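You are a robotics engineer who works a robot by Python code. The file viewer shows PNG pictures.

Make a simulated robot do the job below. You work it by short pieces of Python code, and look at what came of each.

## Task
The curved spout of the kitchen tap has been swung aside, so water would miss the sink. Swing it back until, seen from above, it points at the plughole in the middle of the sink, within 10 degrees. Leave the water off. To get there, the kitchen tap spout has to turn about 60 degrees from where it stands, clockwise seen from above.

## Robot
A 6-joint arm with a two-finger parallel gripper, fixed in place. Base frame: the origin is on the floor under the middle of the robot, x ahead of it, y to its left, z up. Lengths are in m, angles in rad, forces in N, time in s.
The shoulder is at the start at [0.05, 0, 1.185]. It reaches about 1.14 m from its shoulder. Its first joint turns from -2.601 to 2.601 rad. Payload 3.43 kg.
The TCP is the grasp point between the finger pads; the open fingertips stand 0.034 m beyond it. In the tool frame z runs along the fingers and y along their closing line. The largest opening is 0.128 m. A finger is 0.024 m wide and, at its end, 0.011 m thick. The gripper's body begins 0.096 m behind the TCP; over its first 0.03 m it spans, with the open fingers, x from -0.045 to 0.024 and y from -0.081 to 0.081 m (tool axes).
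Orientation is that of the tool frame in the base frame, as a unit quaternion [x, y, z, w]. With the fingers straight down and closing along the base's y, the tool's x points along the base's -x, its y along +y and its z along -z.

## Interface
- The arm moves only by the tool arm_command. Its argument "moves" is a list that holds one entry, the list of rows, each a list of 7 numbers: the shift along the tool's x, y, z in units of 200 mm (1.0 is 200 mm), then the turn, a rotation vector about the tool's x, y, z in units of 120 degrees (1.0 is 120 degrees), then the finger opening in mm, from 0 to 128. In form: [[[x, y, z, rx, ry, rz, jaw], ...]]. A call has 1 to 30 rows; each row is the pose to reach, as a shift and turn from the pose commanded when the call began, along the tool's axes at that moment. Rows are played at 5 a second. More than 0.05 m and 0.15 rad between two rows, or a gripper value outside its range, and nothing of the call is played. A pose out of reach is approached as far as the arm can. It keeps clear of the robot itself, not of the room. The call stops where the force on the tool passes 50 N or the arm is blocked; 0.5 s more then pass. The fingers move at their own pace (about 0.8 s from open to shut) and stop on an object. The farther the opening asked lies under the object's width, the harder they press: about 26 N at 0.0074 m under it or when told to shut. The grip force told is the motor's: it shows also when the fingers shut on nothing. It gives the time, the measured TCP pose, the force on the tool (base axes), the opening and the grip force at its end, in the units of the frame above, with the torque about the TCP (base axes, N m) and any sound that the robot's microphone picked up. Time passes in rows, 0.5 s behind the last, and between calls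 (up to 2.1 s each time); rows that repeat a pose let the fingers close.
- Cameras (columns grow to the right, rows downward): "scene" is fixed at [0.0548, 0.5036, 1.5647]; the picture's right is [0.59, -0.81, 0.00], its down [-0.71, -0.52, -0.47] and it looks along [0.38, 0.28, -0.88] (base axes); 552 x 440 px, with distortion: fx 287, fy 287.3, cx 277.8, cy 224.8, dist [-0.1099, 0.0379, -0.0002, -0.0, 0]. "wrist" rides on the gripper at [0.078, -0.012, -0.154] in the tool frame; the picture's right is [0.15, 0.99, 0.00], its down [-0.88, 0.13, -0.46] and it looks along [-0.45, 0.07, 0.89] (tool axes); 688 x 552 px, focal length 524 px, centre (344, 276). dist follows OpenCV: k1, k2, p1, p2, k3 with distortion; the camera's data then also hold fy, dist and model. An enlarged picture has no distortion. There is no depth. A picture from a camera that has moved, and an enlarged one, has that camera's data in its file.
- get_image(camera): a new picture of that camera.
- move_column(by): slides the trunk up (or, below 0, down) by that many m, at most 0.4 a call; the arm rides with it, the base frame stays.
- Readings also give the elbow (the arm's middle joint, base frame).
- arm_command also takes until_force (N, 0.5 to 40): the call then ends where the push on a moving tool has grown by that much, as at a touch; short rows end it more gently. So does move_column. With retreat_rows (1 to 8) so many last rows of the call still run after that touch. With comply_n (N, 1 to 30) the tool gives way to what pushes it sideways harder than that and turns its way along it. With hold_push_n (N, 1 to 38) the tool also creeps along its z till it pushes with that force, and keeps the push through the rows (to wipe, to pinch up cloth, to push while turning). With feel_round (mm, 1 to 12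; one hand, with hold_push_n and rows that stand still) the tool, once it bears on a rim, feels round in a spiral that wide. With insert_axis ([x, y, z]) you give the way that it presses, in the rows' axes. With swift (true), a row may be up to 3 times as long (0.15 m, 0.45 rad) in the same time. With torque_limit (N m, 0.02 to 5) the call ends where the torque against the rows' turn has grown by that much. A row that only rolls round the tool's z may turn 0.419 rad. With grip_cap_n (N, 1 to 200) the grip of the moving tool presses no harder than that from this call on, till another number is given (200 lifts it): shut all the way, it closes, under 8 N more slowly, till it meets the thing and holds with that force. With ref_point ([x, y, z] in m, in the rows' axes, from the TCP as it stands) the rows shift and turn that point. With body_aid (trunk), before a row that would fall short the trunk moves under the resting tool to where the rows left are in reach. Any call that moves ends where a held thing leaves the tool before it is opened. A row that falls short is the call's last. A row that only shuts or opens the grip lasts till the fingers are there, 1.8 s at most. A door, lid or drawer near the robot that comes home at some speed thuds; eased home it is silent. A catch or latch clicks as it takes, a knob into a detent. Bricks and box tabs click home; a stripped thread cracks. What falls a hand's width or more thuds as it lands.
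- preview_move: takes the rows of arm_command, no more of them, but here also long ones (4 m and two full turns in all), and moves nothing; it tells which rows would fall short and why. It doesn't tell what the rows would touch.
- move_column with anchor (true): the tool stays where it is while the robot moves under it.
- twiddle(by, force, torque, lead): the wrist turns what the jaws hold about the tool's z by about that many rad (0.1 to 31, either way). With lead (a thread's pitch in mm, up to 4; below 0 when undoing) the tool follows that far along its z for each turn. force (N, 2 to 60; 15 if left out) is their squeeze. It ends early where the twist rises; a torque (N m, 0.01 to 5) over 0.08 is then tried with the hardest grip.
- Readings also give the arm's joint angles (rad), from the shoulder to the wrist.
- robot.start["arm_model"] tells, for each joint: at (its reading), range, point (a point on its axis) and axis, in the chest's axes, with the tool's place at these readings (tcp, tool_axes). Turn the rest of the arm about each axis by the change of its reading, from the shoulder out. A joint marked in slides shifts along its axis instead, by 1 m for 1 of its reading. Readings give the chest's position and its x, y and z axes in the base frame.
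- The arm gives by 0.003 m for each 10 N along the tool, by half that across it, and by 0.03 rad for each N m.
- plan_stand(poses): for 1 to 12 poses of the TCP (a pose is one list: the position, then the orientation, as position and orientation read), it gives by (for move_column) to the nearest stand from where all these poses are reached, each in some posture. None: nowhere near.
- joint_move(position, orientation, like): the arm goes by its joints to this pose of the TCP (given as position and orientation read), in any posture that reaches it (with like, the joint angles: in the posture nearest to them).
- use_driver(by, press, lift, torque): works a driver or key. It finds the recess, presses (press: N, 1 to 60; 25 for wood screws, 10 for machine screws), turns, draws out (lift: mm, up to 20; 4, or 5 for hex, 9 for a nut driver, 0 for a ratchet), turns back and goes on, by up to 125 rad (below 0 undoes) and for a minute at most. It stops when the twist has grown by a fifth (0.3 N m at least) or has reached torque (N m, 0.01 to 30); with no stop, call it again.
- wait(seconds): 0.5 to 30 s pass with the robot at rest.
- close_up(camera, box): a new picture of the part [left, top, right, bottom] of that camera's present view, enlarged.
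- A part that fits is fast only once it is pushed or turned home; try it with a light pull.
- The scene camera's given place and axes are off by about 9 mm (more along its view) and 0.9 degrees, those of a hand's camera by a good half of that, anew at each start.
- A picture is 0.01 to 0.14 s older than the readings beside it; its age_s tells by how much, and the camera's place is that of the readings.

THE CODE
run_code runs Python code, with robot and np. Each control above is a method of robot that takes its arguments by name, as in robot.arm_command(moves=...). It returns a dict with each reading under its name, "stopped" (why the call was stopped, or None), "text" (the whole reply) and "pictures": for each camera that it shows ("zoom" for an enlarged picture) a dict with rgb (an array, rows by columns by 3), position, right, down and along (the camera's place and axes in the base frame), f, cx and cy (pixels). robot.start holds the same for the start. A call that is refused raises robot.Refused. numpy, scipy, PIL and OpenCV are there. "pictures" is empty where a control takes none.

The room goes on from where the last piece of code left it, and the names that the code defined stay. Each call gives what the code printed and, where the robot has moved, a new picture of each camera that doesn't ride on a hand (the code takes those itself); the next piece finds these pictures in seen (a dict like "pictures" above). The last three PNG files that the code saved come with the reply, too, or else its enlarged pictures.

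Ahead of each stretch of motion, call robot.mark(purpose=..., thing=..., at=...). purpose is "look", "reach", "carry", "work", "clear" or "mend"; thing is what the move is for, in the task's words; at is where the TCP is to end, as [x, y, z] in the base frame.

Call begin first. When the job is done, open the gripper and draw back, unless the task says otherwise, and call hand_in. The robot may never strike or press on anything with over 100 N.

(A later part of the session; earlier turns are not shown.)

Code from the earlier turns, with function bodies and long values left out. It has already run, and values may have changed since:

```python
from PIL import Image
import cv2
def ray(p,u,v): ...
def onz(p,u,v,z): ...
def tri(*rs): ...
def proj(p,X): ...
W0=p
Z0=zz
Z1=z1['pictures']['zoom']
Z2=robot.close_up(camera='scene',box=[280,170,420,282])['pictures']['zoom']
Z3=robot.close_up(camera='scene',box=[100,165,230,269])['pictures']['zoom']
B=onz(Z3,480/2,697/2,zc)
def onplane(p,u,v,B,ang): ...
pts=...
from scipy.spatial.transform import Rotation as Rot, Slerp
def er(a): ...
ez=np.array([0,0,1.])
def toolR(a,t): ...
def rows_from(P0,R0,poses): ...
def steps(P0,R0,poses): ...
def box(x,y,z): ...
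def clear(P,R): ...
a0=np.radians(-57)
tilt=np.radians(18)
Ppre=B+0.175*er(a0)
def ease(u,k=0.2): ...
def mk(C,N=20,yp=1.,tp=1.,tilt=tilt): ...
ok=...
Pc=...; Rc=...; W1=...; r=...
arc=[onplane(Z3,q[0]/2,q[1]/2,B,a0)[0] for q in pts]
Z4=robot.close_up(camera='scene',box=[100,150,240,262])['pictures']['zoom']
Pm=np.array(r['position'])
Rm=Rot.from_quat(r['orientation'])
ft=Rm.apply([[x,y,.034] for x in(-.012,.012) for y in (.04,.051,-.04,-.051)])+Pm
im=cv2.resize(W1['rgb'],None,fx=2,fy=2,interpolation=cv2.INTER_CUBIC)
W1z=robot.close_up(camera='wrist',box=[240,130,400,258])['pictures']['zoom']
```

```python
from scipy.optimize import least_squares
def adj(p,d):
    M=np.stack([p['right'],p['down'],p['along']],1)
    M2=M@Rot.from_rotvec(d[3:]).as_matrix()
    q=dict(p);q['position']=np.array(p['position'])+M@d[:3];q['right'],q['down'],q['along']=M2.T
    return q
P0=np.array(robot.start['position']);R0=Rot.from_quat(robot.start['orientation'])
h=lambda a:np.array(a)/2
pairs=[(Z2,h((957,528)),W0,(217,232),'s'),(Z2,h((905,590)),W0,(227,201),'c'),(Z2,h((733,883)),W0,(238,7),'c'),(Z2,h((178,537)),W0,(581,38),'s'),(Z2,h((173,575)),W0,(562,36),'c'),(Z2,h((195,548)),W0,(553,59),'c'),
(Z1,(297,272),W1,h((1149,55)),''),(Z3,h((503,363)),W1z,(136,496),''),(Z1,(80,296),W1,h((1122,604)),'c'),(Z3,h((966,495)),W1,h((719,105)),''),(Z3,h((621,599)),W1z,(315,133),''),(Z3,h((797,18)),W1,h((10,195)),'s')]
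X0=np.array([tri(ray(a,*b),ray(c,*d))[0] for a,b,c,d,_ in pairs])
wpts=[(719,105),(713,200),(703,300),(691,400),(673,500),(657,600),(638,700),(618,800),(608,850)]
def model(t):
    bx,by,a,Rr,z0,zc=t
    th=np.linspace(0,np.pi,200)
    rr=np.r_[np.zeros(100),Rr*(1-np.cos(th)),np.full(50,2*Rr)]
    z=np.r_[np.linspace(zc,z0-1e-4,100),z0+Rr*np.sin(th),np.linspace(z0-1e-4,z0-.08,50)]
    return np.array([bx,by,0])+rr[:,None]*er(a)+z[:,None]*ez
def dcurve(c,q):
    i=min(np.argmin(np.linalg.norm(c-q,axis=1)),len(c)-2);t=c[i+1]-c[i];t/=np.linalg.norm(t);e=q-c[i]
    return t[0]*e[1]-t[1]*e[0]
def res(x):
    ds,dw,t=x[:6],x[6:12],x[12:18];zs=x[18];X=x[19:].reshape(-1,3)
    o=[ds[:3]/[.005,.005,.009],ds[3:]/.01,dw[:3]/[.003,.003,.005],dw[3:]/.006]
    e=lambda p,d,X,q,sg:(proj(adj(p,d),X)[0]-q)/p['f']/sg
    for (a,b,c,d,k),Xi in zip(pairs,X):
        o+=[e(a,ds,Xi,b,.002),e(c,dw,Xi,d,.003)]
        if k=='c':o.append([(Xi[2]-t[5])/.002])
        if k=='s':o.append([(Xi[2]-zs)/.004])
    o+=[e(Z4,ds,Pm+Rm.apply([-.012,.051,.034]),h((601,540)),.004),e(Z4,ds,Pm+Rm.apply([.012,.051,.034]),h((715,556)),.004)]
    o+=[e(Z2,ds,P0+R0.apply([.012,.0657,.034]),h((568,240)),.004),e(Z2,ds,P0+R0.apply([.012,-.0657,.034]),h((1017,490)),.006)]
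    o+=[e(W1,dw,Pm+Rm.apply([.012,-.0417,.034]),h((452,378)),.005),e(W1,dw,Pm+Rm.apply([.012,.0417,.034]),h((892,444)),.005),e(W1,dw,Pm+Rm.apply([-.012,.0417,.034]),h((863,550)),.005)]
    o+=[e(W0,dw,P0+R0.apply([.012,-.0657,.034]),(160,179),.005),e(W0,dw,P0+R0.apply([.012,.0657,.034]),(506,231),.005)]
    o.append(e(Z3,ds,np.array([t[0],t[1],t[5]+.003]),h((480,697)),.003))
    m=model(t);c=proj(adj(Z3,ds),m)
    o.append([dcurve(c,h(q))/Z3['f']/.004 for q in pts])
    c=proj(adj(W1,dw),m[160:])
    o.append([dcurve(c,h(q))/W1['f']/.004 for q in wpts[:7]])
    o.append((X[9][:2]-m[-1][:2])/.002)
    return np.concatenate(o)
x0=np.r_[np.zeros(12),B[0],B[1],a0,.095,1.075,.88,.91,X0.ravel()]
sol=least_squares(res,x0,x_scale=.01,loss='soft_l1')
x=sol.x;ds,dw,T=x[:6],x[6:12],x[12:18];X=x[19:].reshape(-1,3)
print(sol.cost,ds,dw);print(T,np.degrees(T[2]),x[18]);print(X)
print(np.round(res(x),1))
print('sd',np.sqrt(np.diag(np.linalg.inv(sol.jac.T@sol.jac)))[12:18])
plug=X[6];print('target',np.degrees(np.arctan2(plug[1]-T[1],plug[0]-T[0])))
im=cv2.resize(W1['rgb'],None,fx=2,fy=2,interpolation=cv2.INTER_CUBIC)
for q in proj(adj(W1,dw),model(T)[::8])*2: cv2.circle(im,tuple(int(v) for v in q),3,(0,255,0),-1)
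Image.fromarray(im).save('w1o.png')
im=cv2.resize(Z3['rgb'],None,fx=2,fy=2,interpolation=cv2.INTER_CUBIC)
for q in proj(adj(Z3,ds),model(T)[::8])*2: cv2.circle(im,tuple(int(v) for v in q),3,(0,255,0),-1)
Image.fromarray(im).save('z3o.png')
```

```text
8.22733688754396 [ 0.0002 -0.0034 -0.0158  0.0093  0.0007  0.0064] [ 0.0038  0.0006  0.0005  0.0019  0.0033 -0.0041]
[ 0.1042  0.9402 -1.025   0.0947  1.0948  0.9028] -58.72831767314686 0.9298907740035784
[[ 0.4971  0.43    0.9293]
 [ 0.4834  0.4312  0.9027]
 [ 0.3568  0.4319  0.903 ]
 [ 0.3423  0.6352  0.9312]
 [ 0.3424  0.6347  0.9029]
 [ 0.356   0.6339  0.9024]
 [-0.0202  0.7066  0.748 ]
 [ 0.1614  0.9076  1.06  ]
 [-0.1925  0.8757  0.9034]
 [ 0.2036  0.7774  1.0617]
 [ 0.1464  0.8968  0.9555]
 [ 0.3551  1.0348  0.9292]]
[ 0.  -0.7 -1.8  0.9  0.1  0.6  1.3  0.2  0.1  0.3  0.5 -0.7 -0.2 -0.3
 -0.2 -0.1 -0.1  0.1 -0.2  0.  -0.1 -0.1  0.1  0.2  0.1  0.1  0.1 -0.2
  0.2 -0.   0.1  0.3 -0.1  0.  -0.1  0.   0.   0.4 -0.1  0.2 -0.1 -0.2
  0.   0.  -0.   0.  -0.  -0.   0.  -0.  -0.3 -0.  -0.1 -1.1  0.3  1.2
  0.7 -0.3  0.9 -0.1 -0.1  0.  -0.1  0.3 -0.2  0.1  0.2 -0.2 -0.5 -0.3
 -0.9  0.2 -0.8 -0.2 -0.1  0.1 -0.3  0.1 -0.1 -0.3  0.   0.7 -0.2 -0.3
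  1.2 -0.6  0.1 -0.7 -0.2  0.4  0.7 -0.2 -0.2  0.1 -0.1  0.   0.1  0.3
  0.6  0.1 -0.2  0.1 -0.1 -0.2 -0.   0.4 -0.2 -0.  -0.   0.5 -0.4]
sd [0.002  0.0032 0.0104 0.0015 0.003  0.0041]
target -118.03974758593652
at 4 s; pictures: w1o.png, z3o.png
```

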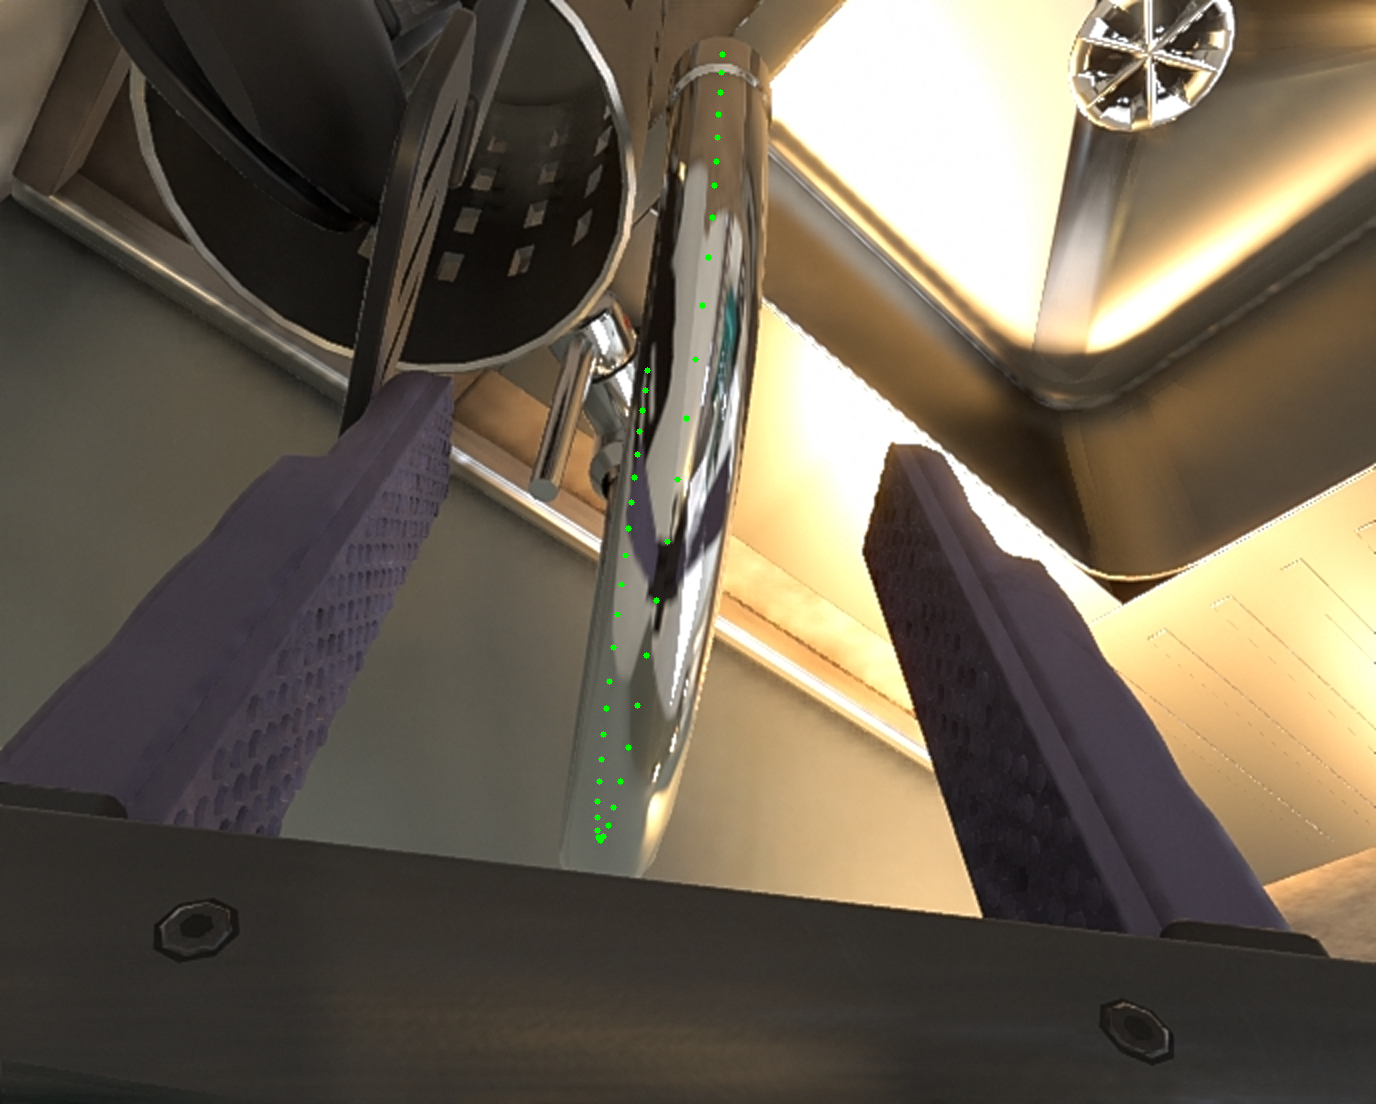

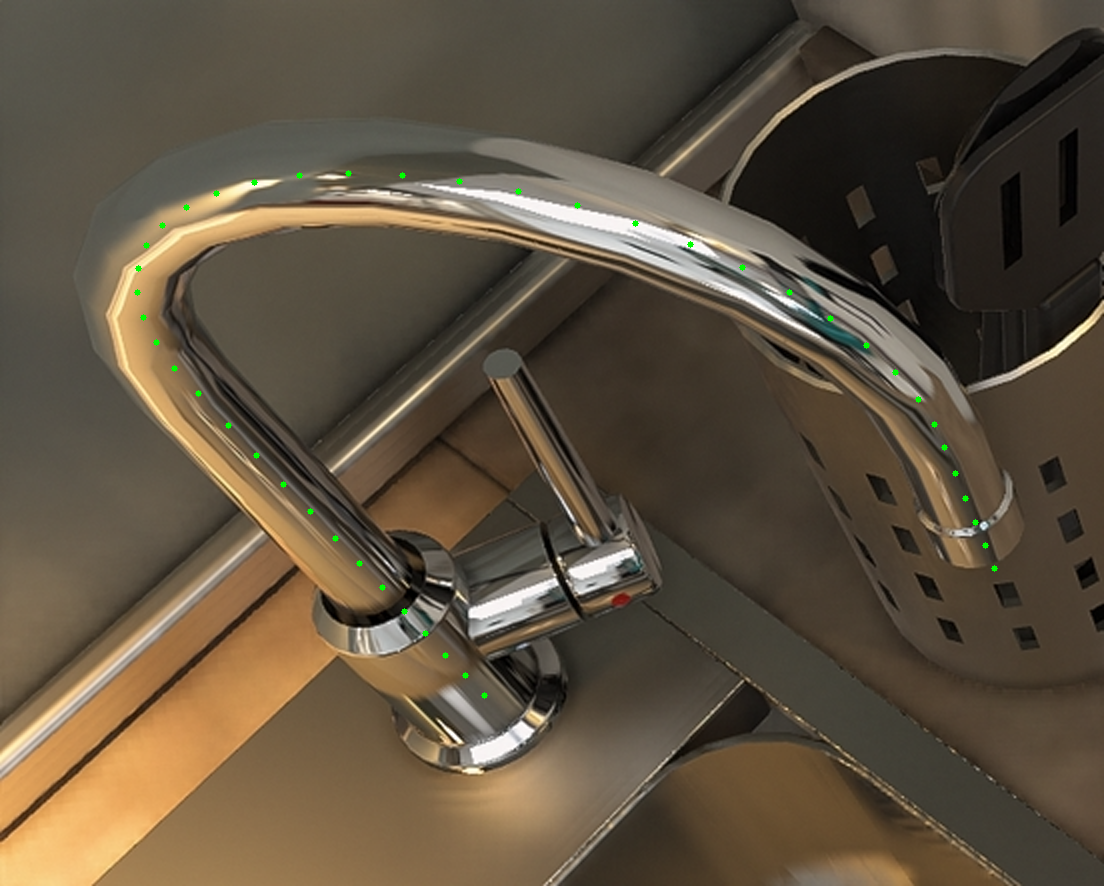

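```python
A=np.array([T[0],T[1],0]);a1=T[2];at=np.arctan2(plug[1]-T[1],plug[0]-T[0])
rg=0.135;zg=1.181
def gp(a,r=rg,z=zg): return A+r*er(a)+z*ez
Pg=gp(a1);Rg=toolR(a1,tilt)
ps=[]
for i in range(1,5):
    u=ease(i/4,.3);ps.append((Pc+(Pg-Pc)*u,toolR(a0+(a1-a0)*u,tilt),80-35*u))
ps.append((Pg,Rg,0))
sw=[(gp(a1+(at-a1)*u),toolR(a1+(at-a1)*u,tilt),0) for u in np.linspace(.1,1,10)]
t=robot.preview_move(moves=[rows_from(Pc,Rc,ps+sw)])['text'];print(t,[clear(P,R)[0] for P,R,_ in ps+sw])
if t.startswith('every row'):
    robot.mark(purpose='reach',thing='kitchen tap spout',at=[float(v) for v in Pg])
    r=robot.arm_command(moves=[rows_from(Pc,Rc,ps)],grip_cap_n=15);print(r['text'],Pg)
    Pc,Rc=Pg,Rg
    W2=robot.get_image(camera='wrist')['pictures']['wrist']
    Image.fromarray(W2['rgb']).save('w2.png')
```

```text
every row is in reach [np.float64(0.034), np.float64(0.043), np.float64(0.051), np.float64(0.055), np.float64(0.055), np.float64(0.071), np.float64(0.088), np.float64(0.107), np.float64(0.127), np.float64(0.148), np.float64(0.163), np.float64(0.177), np.float64(0.191), np.float64(0.206), np.float64(0.221)]
time: 7.5
position: [0.174, 0.8243, 1.1806]
orientation: [0.861, -0.483, -0.137, -0.076]
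ft_force: [-1.4, 1.1, 0.7]
torque: [0.05, 0.0, 0.07]
grip_width: 0.023
finger_force: 12.8
joint angles: [-1.358, 1.859, 0.0, 0.29, 0.216, -1.627, -0.724]
elbow: [0.1931, 0.6643, 1.3857]
joints allow a turn about the tool's z of: [3.665, -2.269]
trunk travel left (down, up): [-0.66, 0.05]
chest position: [-0.0011, 0.0005, 1.186]
chest axes: [[1.0, 0.0, 0.0004], [0.0, 1.0, -0.0001], [-0.0004, 0.0001, 1.0]] [0.1743 0.8248 1.181 ]
at 8 s; pictures: scene, w2.png
```

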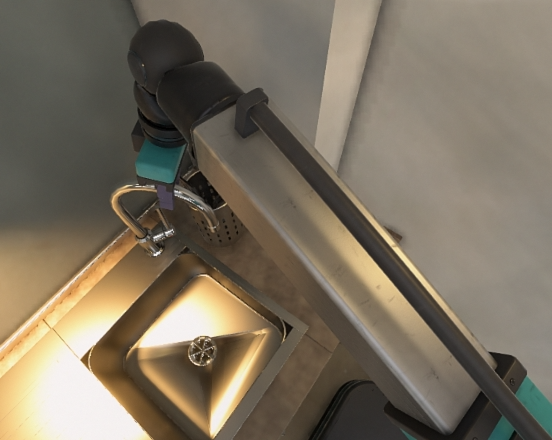

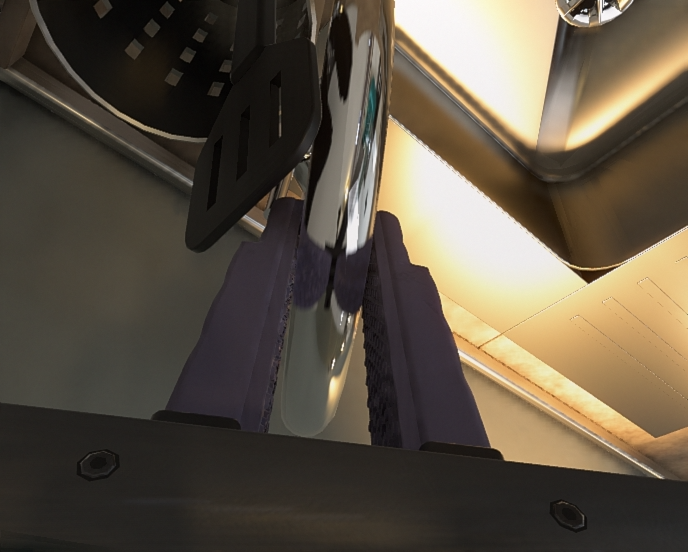

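```python
Z5=robot.close_up(camera='scene',box=[90,150,270,294])['pictures']['zoom']
Image.fromarray(cv2.resize(np.hstack([Z0['rgb'][:330,200:],Z5['rgb'][:330,200:]]),None,fx=2.4,fy=2.4,interpolation=cv2.INTER_CUBIC)).save('cmp.png')
W2b=robot.get_image(camera='wrist')['pictures']['wrist']
g=lambda im:(255*(im/255.)**0.6).astype(np.uint8)
Image.fromarray(g(cv2.resize(W2b['rgb'],None,fx=2,fy=2,interpolation=cv2.INTER_CUBIC))).save('w2b.png')
Z6=robot.close_up(camera='scene',box=[150,160,265,252])['pictures']['zoom']
Image.fromarray(g(cv2.resize(Z6['rgb'],None,fx=2,fy=2,interpolation=cv2.INTER_CUBIC))).save('z6.png')
```

```text
at 8 s; pictures: cmp.png, w2b.png, z6.png
```

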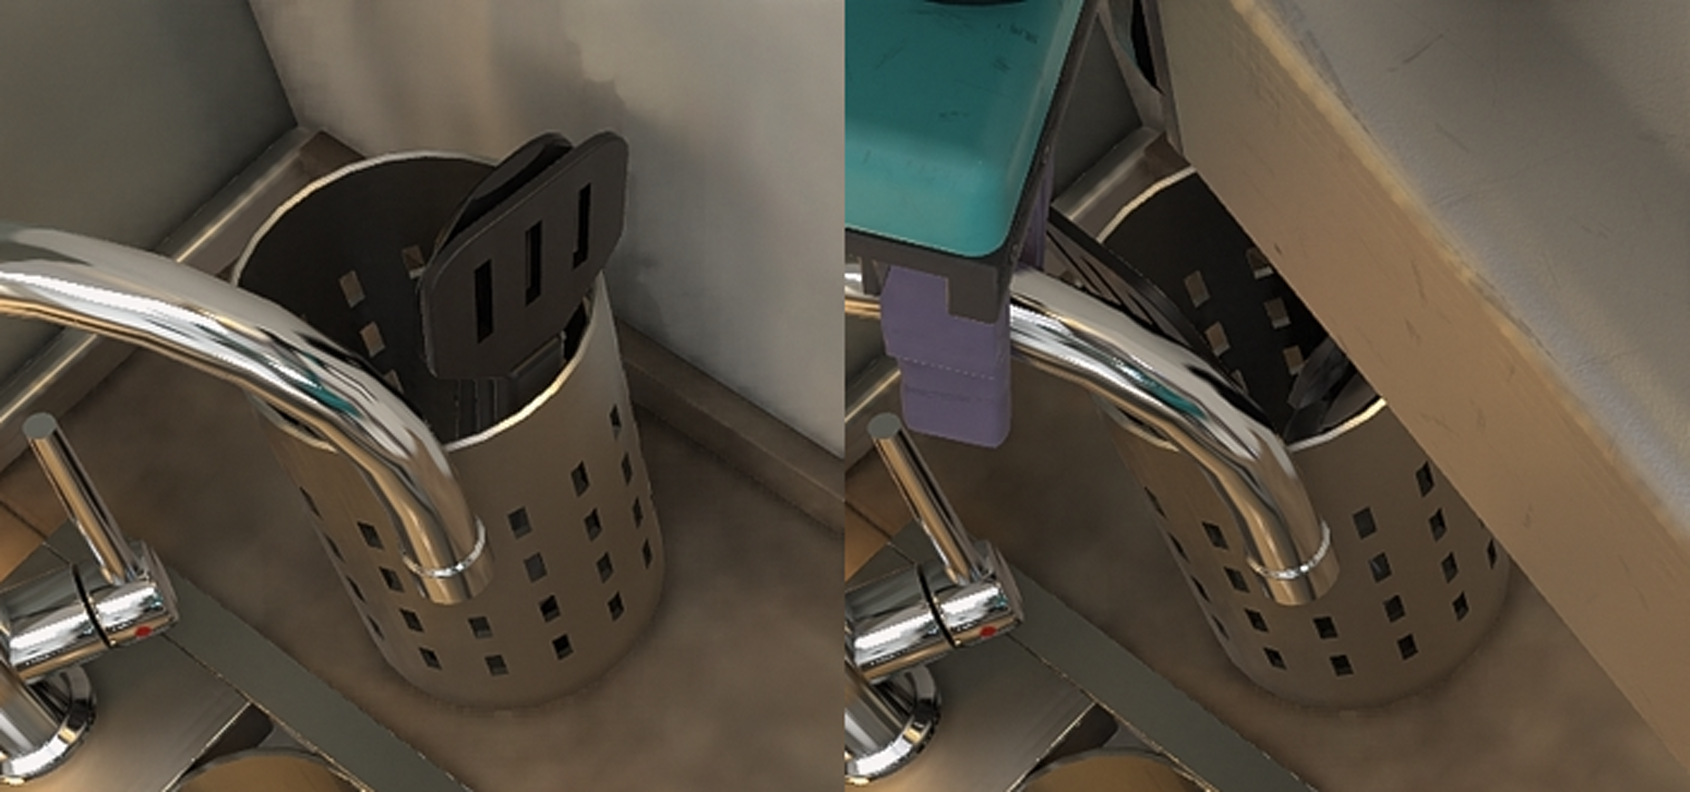

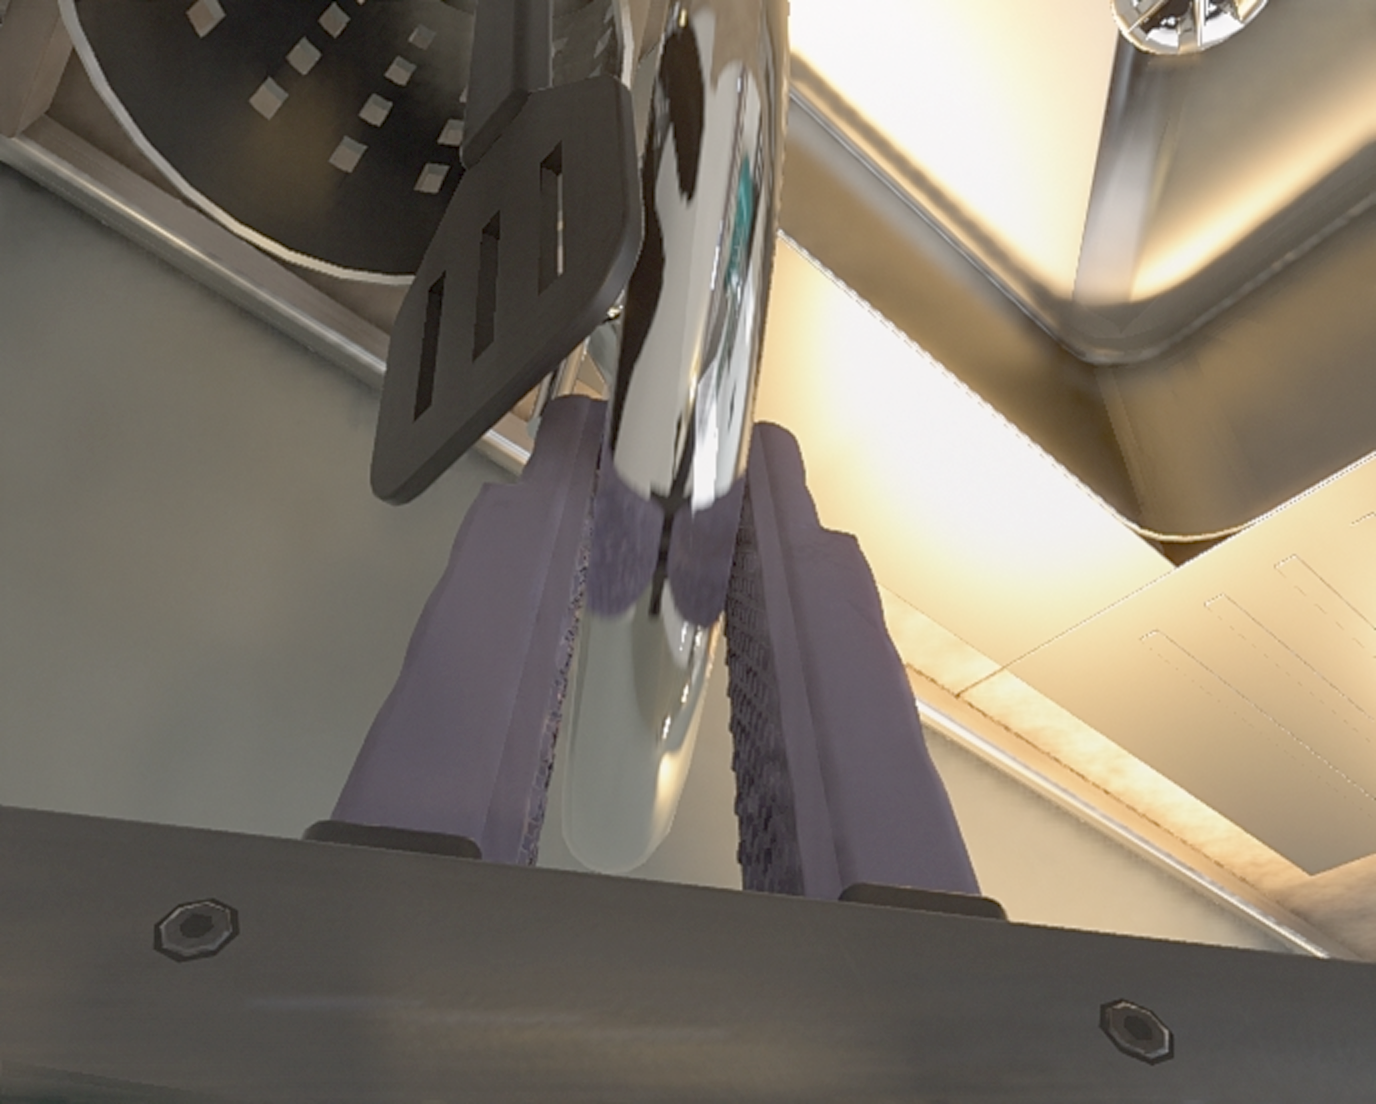

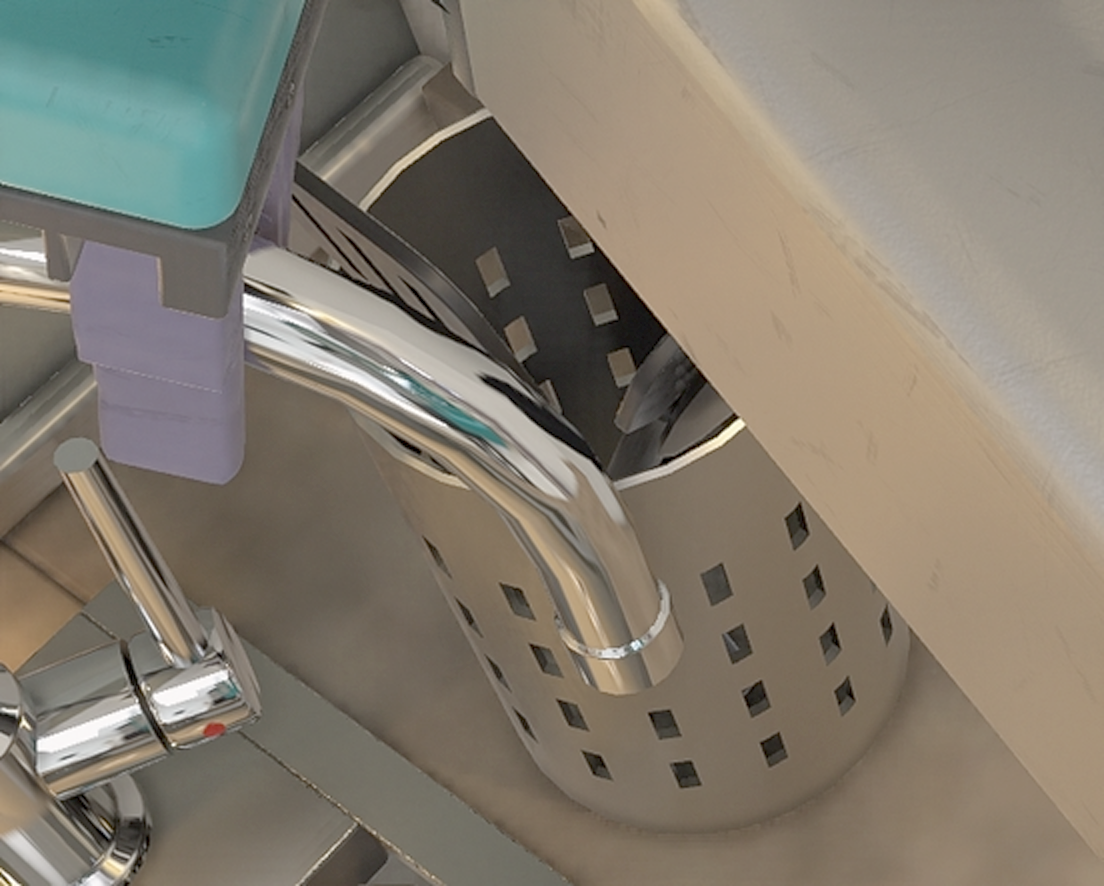

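```python
N=14
sw=[(gp(a1+(at-a1)*ease(i/N)),toolR(a1+(at-a1)*ease(i/N),tilt),0) for i in range(1,N+1)]
print(steps(Pc,Rc,sw))
robot.mark(purpose='work',thing='kitchen tap spout',at=[float(v) for v in sw[-1][0]])
r=robot.arm_command(moves=[rows_from(Pc,Rc,sw)],until_force=25);print(r['text'],sw[-1][0])
if not r['stopped']: Pc,Rc=sw[-1][:2]
W3=robot.get_image(camera='wrist')['pictures']['wrist']
Image.fromarray(W3['rgb']).save('w3.png')
Z7=robot.close_up(camera='scene',box=[90,150,270,294])['pictures']['zoom']
Image.fromarray(g(cv2.resize(Z7['rgb'],None,fx=2,fy=2,interpolation=cv2.INTER_CUBIC))).save('z7.png')
```

```text
(np.float64(0.012473172006432446), 0.09242676214678905)
time: 13.7
position: [0.0401, 0.8198, 1.1813]
orientation: [-0.514, 0.843, 0.08, 0.136]
ft_force: [-2.2, -3.3, -0.1]
torque: [-0.24, -0.14, 0.17]
grip_width: 0.023
finger_force: 13.4
joint angles: [-1.632, 1.866, 0.0, 0.267, -0.164, -1.595, 0.511]
elbow: [0.0111, 0.6568, 1.3847]
joints allow a turn about the tool's z of: [2.443, -3.491]
trunk travel left (down, up): [-0.66, 0.05]
chest position: [-0.0011, -0.0, 1.186]
chest axes: [[1.0, 0.0, 0.0005], [0.0, 1.0, 0.0004], [-0.0005, -0.0004, 1.0]] [0.0407 0.821  1.181 ]
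at 14 s; pictures: scene, w3.png, z7.png
```

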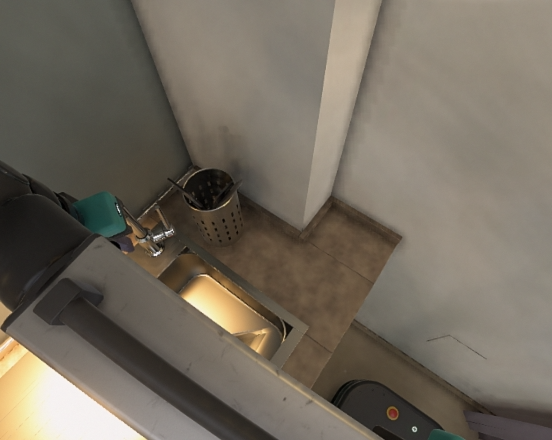

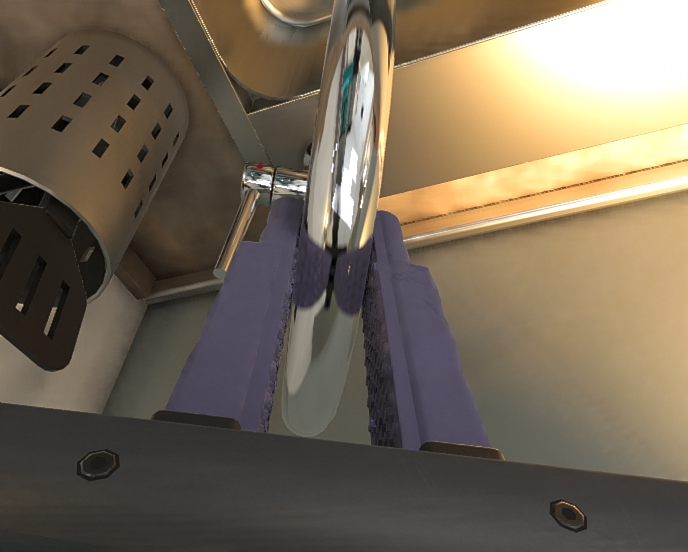

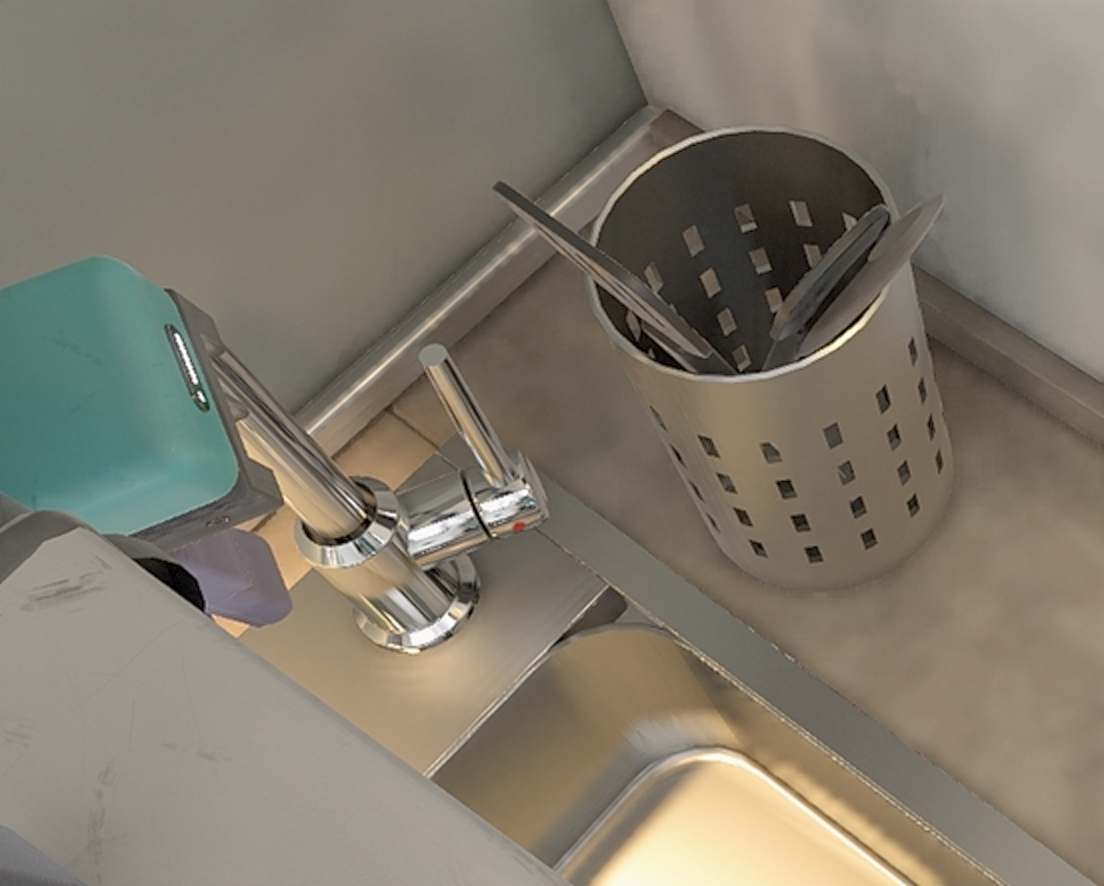

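```python
Z8=robot.close_up(camera='scene',box=[160,152,252,226])['pictures']['zoom']
print(Z8['rgb'].shape,Z8['f'],Z8['cx'],Z8['cy'])
def warp(p,ref,k=2):
    s=ref['f']*k/p['f']
    M=np.array([[s,0,ref['cx']*k-p['cx']*s],[0,s,ref['cy']*k-p['cy']*s]])
    return cv2.warpAffine(p['rgb'],M,(ref['rgb'].shape[1]*k,ref['rgb'].shape[0]*k),flags=cv2.INTER_CUBIC)
g2=lambda im:(255*np.clip(im/170.,0,1)**0.6).astype(np.uint8)
Image.fromarray(g2(np.hstack([warp(Z0,Z8)[:,300:],warp(Z3,Z8)[:,300:]]))).save('a.png')
Image.fromarray(g2(warp(Z8,Z8))).save('b.png')
W3z=robot.close_up(camera='wrist',box=[0,160,280,385])['pictures']['zoom']
Image.fromarray(g2(cv2.resize(W3z['rgb'],None,fx=2,fy=2,interpolation=cv2.INTER_CUBIC))).save('c.png')
```

```text
(443, 552, 3) 1669.6 702.2 434.6
at 14 s; pictures: a.png, b.png, c.png
```

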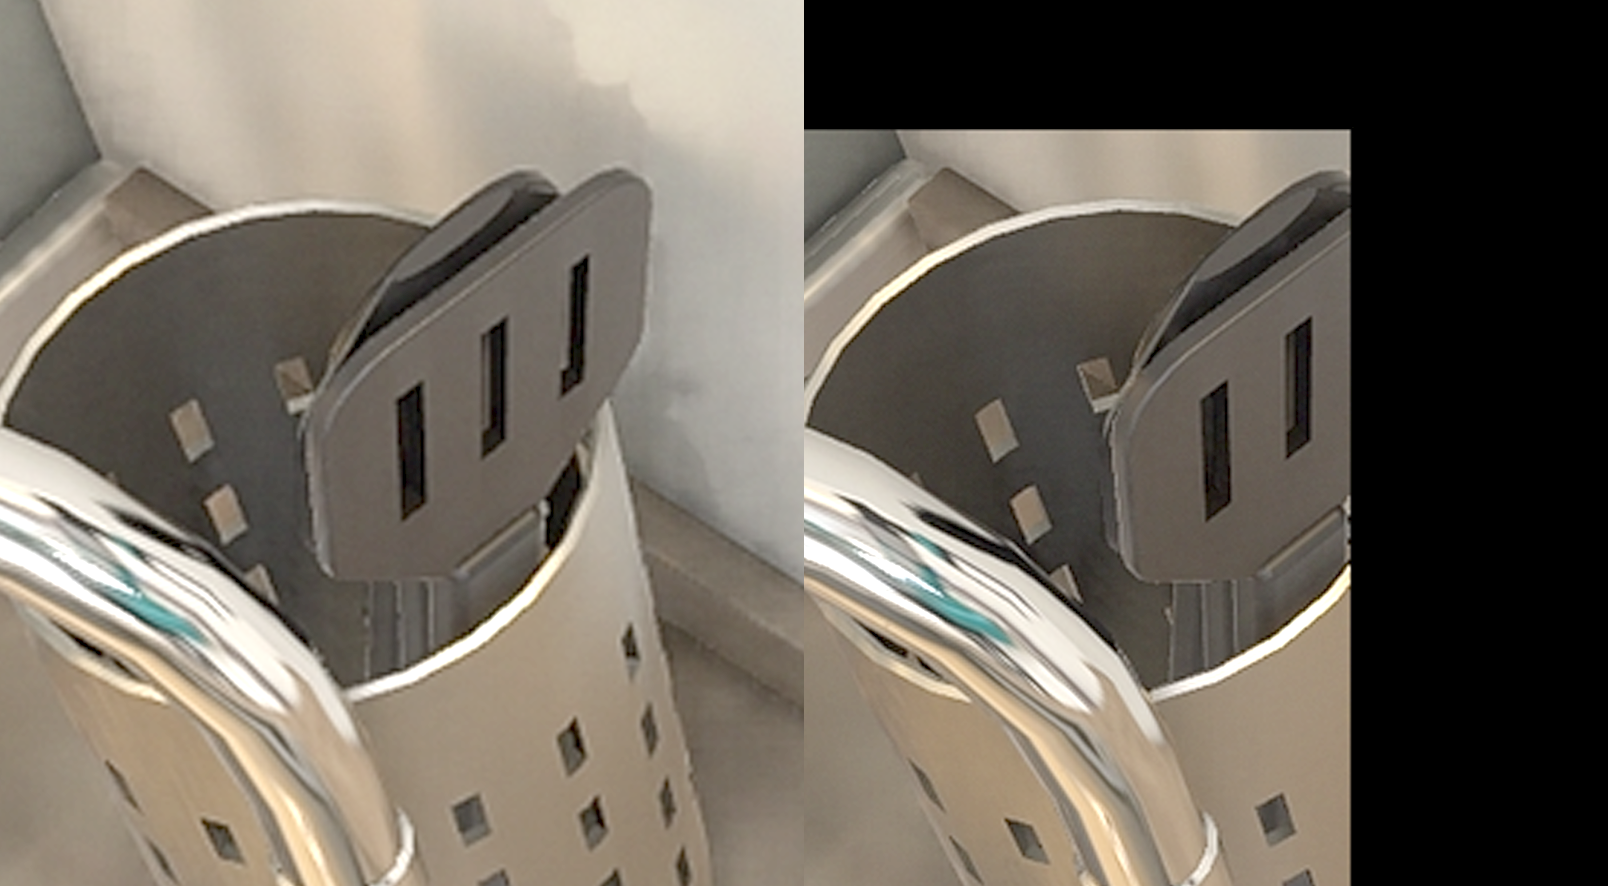

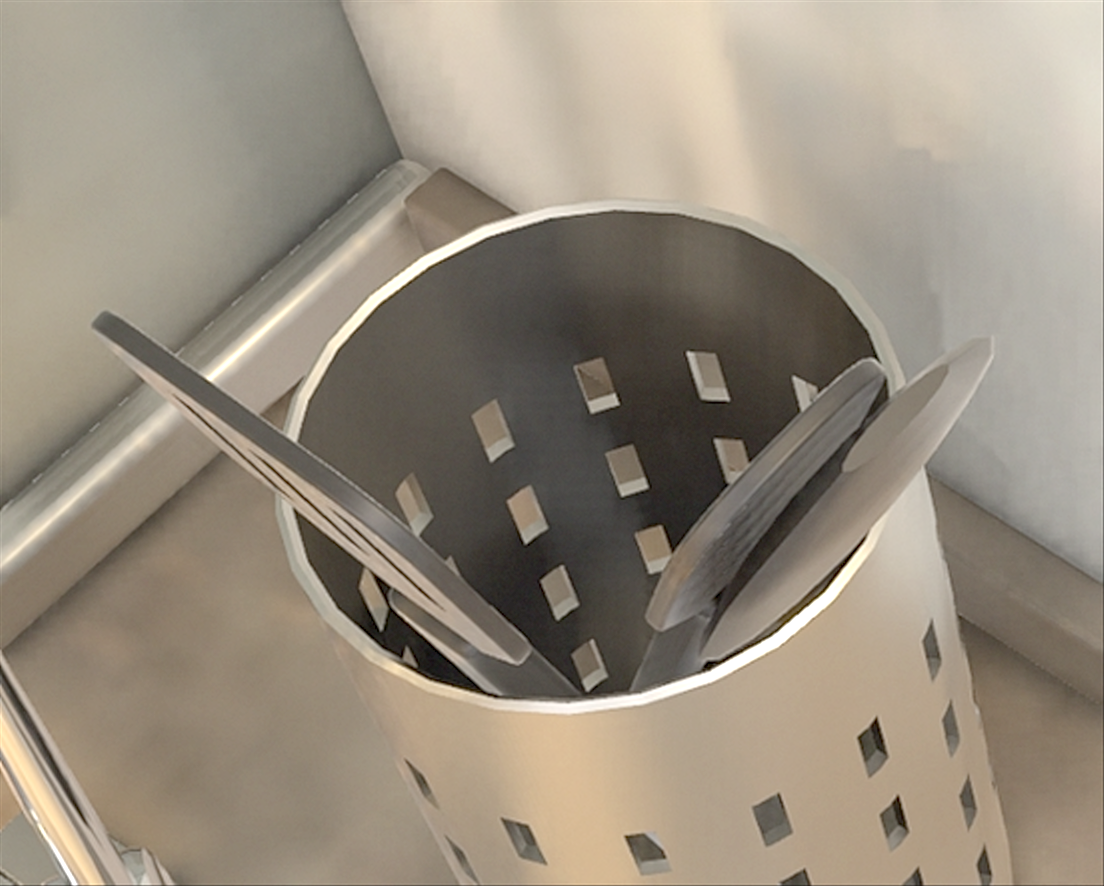

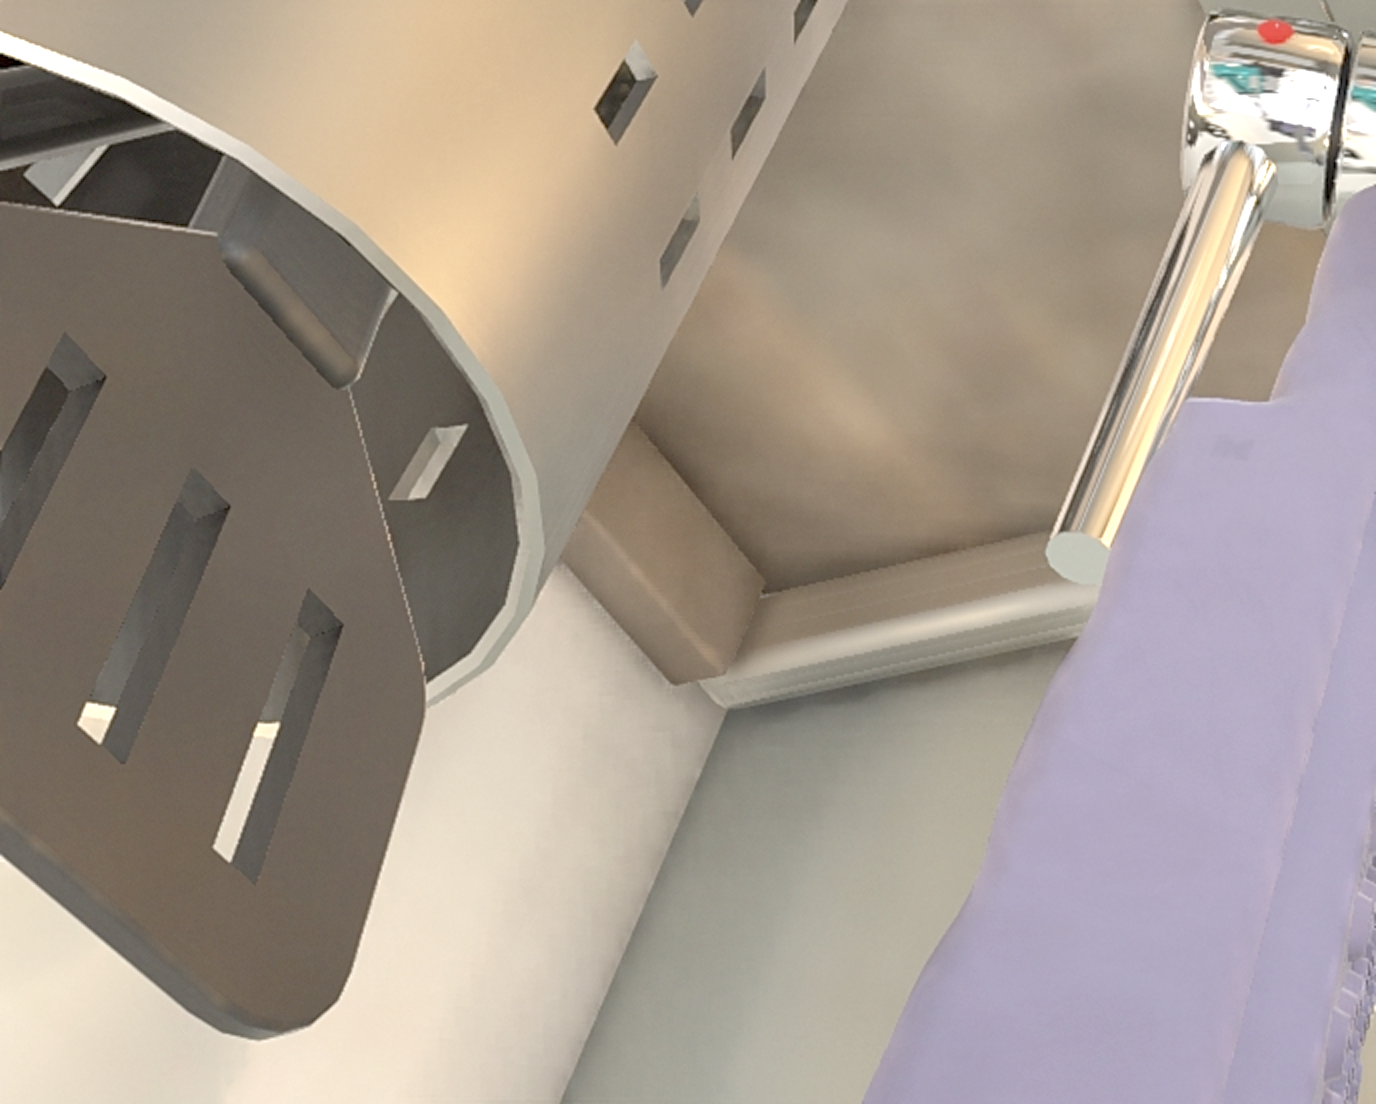

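```python
cS=adj(Z8,ds);cW3=adj(W3z,dw);cW2=adj(W2b,dw);cW1=adj(W1,dw)
print('check lever',tri(ray(cW3,*h((1080,558))),ray(adj(Z3,ds),*h((503,363)))),'dot',tri(ray(cW3,*h((1275,31))),ray(adj(Z3,ds),*h((621,599)))))
# (slot, side, top)
o_init={(-1,-1,1):(396,401),(-1,1,1):(424,380),(-1,1,0):(426,503),(-1,-1,0):(402,521),(0,-1,1):(481,337),(0,1,1):(508,316),(0,1,0):(505,441),(0,-1,0):(482,459),(1,-1,1):(564,274),(1,1,1):(589,254),(1,1,0):(583,380),(1,-1,0):(560,398)}
o_init={k:(v[0]+300,v[1]) for k,v in o_init.items()}
o_w3={(-1,1,0):(309,589),(-1,-1,0):(343,625),(-1,1,1):(212,848),(-1,-1,1):(255,884),(0,1,0):(193,468),(0,-1,0):(230,506),(0,1,1):(77,722),(0,-1,1):(125,765),(1,1,0):(66,333),(1,-1,0):(106,377)}
o_w2={(1,-1,0):(540,165),(1,1,0):(562,142),(1,1,1):(563,268),(1,-1,1):(540,295),(0,-1,0):(482,230),(0,1,0):(500,210),(0,1,1):(494,343),(0,-1,1):(473,365),(-1,-1,0):(428,290),(-1,1,0):(445,270),(-1,1,1):(432,400),(-1,-1,1):(414,422)}
def loc(k,sh,w=0): return np.array([k[0]*sh[0]+k[1]*sh[1]/2,k[2]*sh[2],w])
def W(pose,L): return Rot.from_rotvec(pose[3:]).apply(L)+pose[:3]
def pnp(c,o,sh):
    K=np.array([[c['f'],0,c['cx']],[0,c['f'],c['cy']],[0,0,1]])
    n,rv,tv,er_=cv2.solvePnPGeneric(np.array([loc(k,sh) for k in o]),np.array([h(v) for v in o.values()]),K,None,flags=cv2.SOLVEPNP_IPPE)
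    M=np.stack([c['right'],c['down'],c['along']],1)
    return [(np.r_[c['position']+M@t.ravel(),Rot.from_matrix(M@cv2.Rodrigues(q)[0]).as_rotvec()],e) for q,t,e in zip(rv,tv,er_.ravel())]
sh=[.018,.005,.04,.004]
for c,o in((cS,o_init),(cW3,o_w3)):
    for p_,e in pnp(c,o,sh):print(p_[:3],Rot.from_rotvec(p_[3:]).as_matrix().T.round(2).tolist(),e)
def res2(x):
    sh=x[:4];pn=x[4:10];o=[]
    for k,v in o_w3.items():o.append((proj(cW3,W(pn,loc(k,sh)))[0]-h(v))/cW3['f']/.002+x[10:12])
    for k,v in o_w2.items():o.append((proj(cW2,W(pn,loc(k,sh,-sh[3])))[0]-h(v))/cW2['f']/.002+x[12:14])
    o.append(x[10:14]/2);o.append([(sh[3]-.004)/.001])
    return np.concatenate(o)
s2=least_squares(res2,np.r_[sh,pnp(cW3,o_w3,sh)[0][0],0,0,0,0]);print(s2.cost,s2.x)
sh=s2.x[:4];pn=s2.x[4:10];Rn=Rot.from_rotvec(pn[3:]);print(Rn.as_matrix().T)
for p_,e in pnp(cS,o_init,sh):
    s3=least_squares(lambda p:np.concatenate([proj(cS,W(p,loc(k,sh)))[0]-h(v) for k,v in o_init.items()]),p_)
    Ri=Rot.from_rotvec(s3.x[3:]);print(s3.cost,s3.x[:3],Ri.as_matrix().T,np.degrees((Ri*Rn.inv()).as_rotvec()))
# rim
rimS=[(283,510),(297,405),(340,330),(420,263),(520,220),(620,203),(720,215),(800,258),(865,320),(895,385),(870,545),(820,607),(740,660),(650,697),(560,708),(460,695),(380,655),(315,590)]
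rimW=[(135,80),(150,160),(195,245),(270,315),(345,352),(440,369),(530,350),(590,305),(625,230),(628,150),(600,65),(560,5)]
def circ(x):
    t=np.linspace(0,2*np.pi,400);return np.stack([x[0]+x[3]*np.cos(t),x[1]+x[3]*np.sin(t),np.full(400,x[2])],1)
s4=least_squares(lambda x:[dcurve(proj(cS,circ(x)),h(q))/cS['f']/.002 for q in rimS]+[dcurve(proj(cW1,circ(x)),h(q))/cW1['f']/.002 for q in rimW],[.25,.83,1.08,.055]);print('rim',s4.x,s4.cost);rim=s4.x
im=g2(warp(Z8,Z8)).copy()
for k in o_init: cv2.circle(im,tuple(int(v) for v in proj(cS,W(pn,loc(k,sh)))[0]*2),3,(0,255,0),-1)
Image.fromarray(im).save('b.png')
Image.fromarray(g2(cv2.resize(W1['rgb'][:240,:360],None,fx=4,fy=4,interpolation=cv2.INTER_CUBIC))).save('d.png')
Image.fromarray(g2(warp(Z4,Z8))).save('e.png')
```

```text
check lever (array([0.1624, 0.9107, 1.0553]), [np.float64(0.00044807371810342216), np.float64(0.00044807371810337164)]) dot (array([0.1471, 0.8997, 0.9493]), [np.float64(0.0007420336758982926), np.float64(0.0007420336758981821)])
[0.2608 0.7831 1.1147] [[0.99, -0.11, -0.04], [0.02, -0.2, 0.98], [-0.12, -0.97, -0.2]] 0.6418390336173023
[0.2477 0.7658 1.1431] [[0.74, -0.45, 0.5], [0.66, 0.65, -0.38], [-0.16, 0.61, 0.78]] 1.6803923218725596
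[0.2031 0.8261 1.1152] [[0.0, -1.0, -0.03], [-0.26, -0.03, 0.96], [-0.96, 0.01, -0.26]] 1.3680024236303188
[0.1844 0.8154 1.1318] [[0.56, -0.68, -0.48], [0.8, 0.59, 0.09], [0.22, -0.44, 0.87]] 4.244781476339233
7.272286064154661 [ 0.0194  0.0064  0.0381  0.004   0.2121  0.8325  1.1084  1.2954 -1.4064
 -1.1391 -0.8951 -3.0934 -1.3521  2.0016]
[[-0.064  -0.9977  0.0219]
 [-0.1859  0.0334  0.982 ]
 [-0.9805  0.0587 -0.1876]]
2.822136007104519 [0.2729 0.7994 1.0878] [[ 0.9932 -0.0818 -0.0833]
 [ 0.0697 -0.156   0.9853]
 [-0.0936 -0.9844 -0.1492]] [ 3.4609  6.2128 88.9242]
27.53508771417474 [0.2617 0.7848 1.1119] [[ 0.7004 -0.4696  0.5375]
 [ 0.6835  0.6581 -0.3157]
 [-0.2055  0.5885  0.7819]] [-66.7344  95.4002   1.2161]
rim [0.2555 0.8341 1.0807 0.0565] 2.7949399573809437
at 14 s; pictures: b.png, d.png, e.png
```

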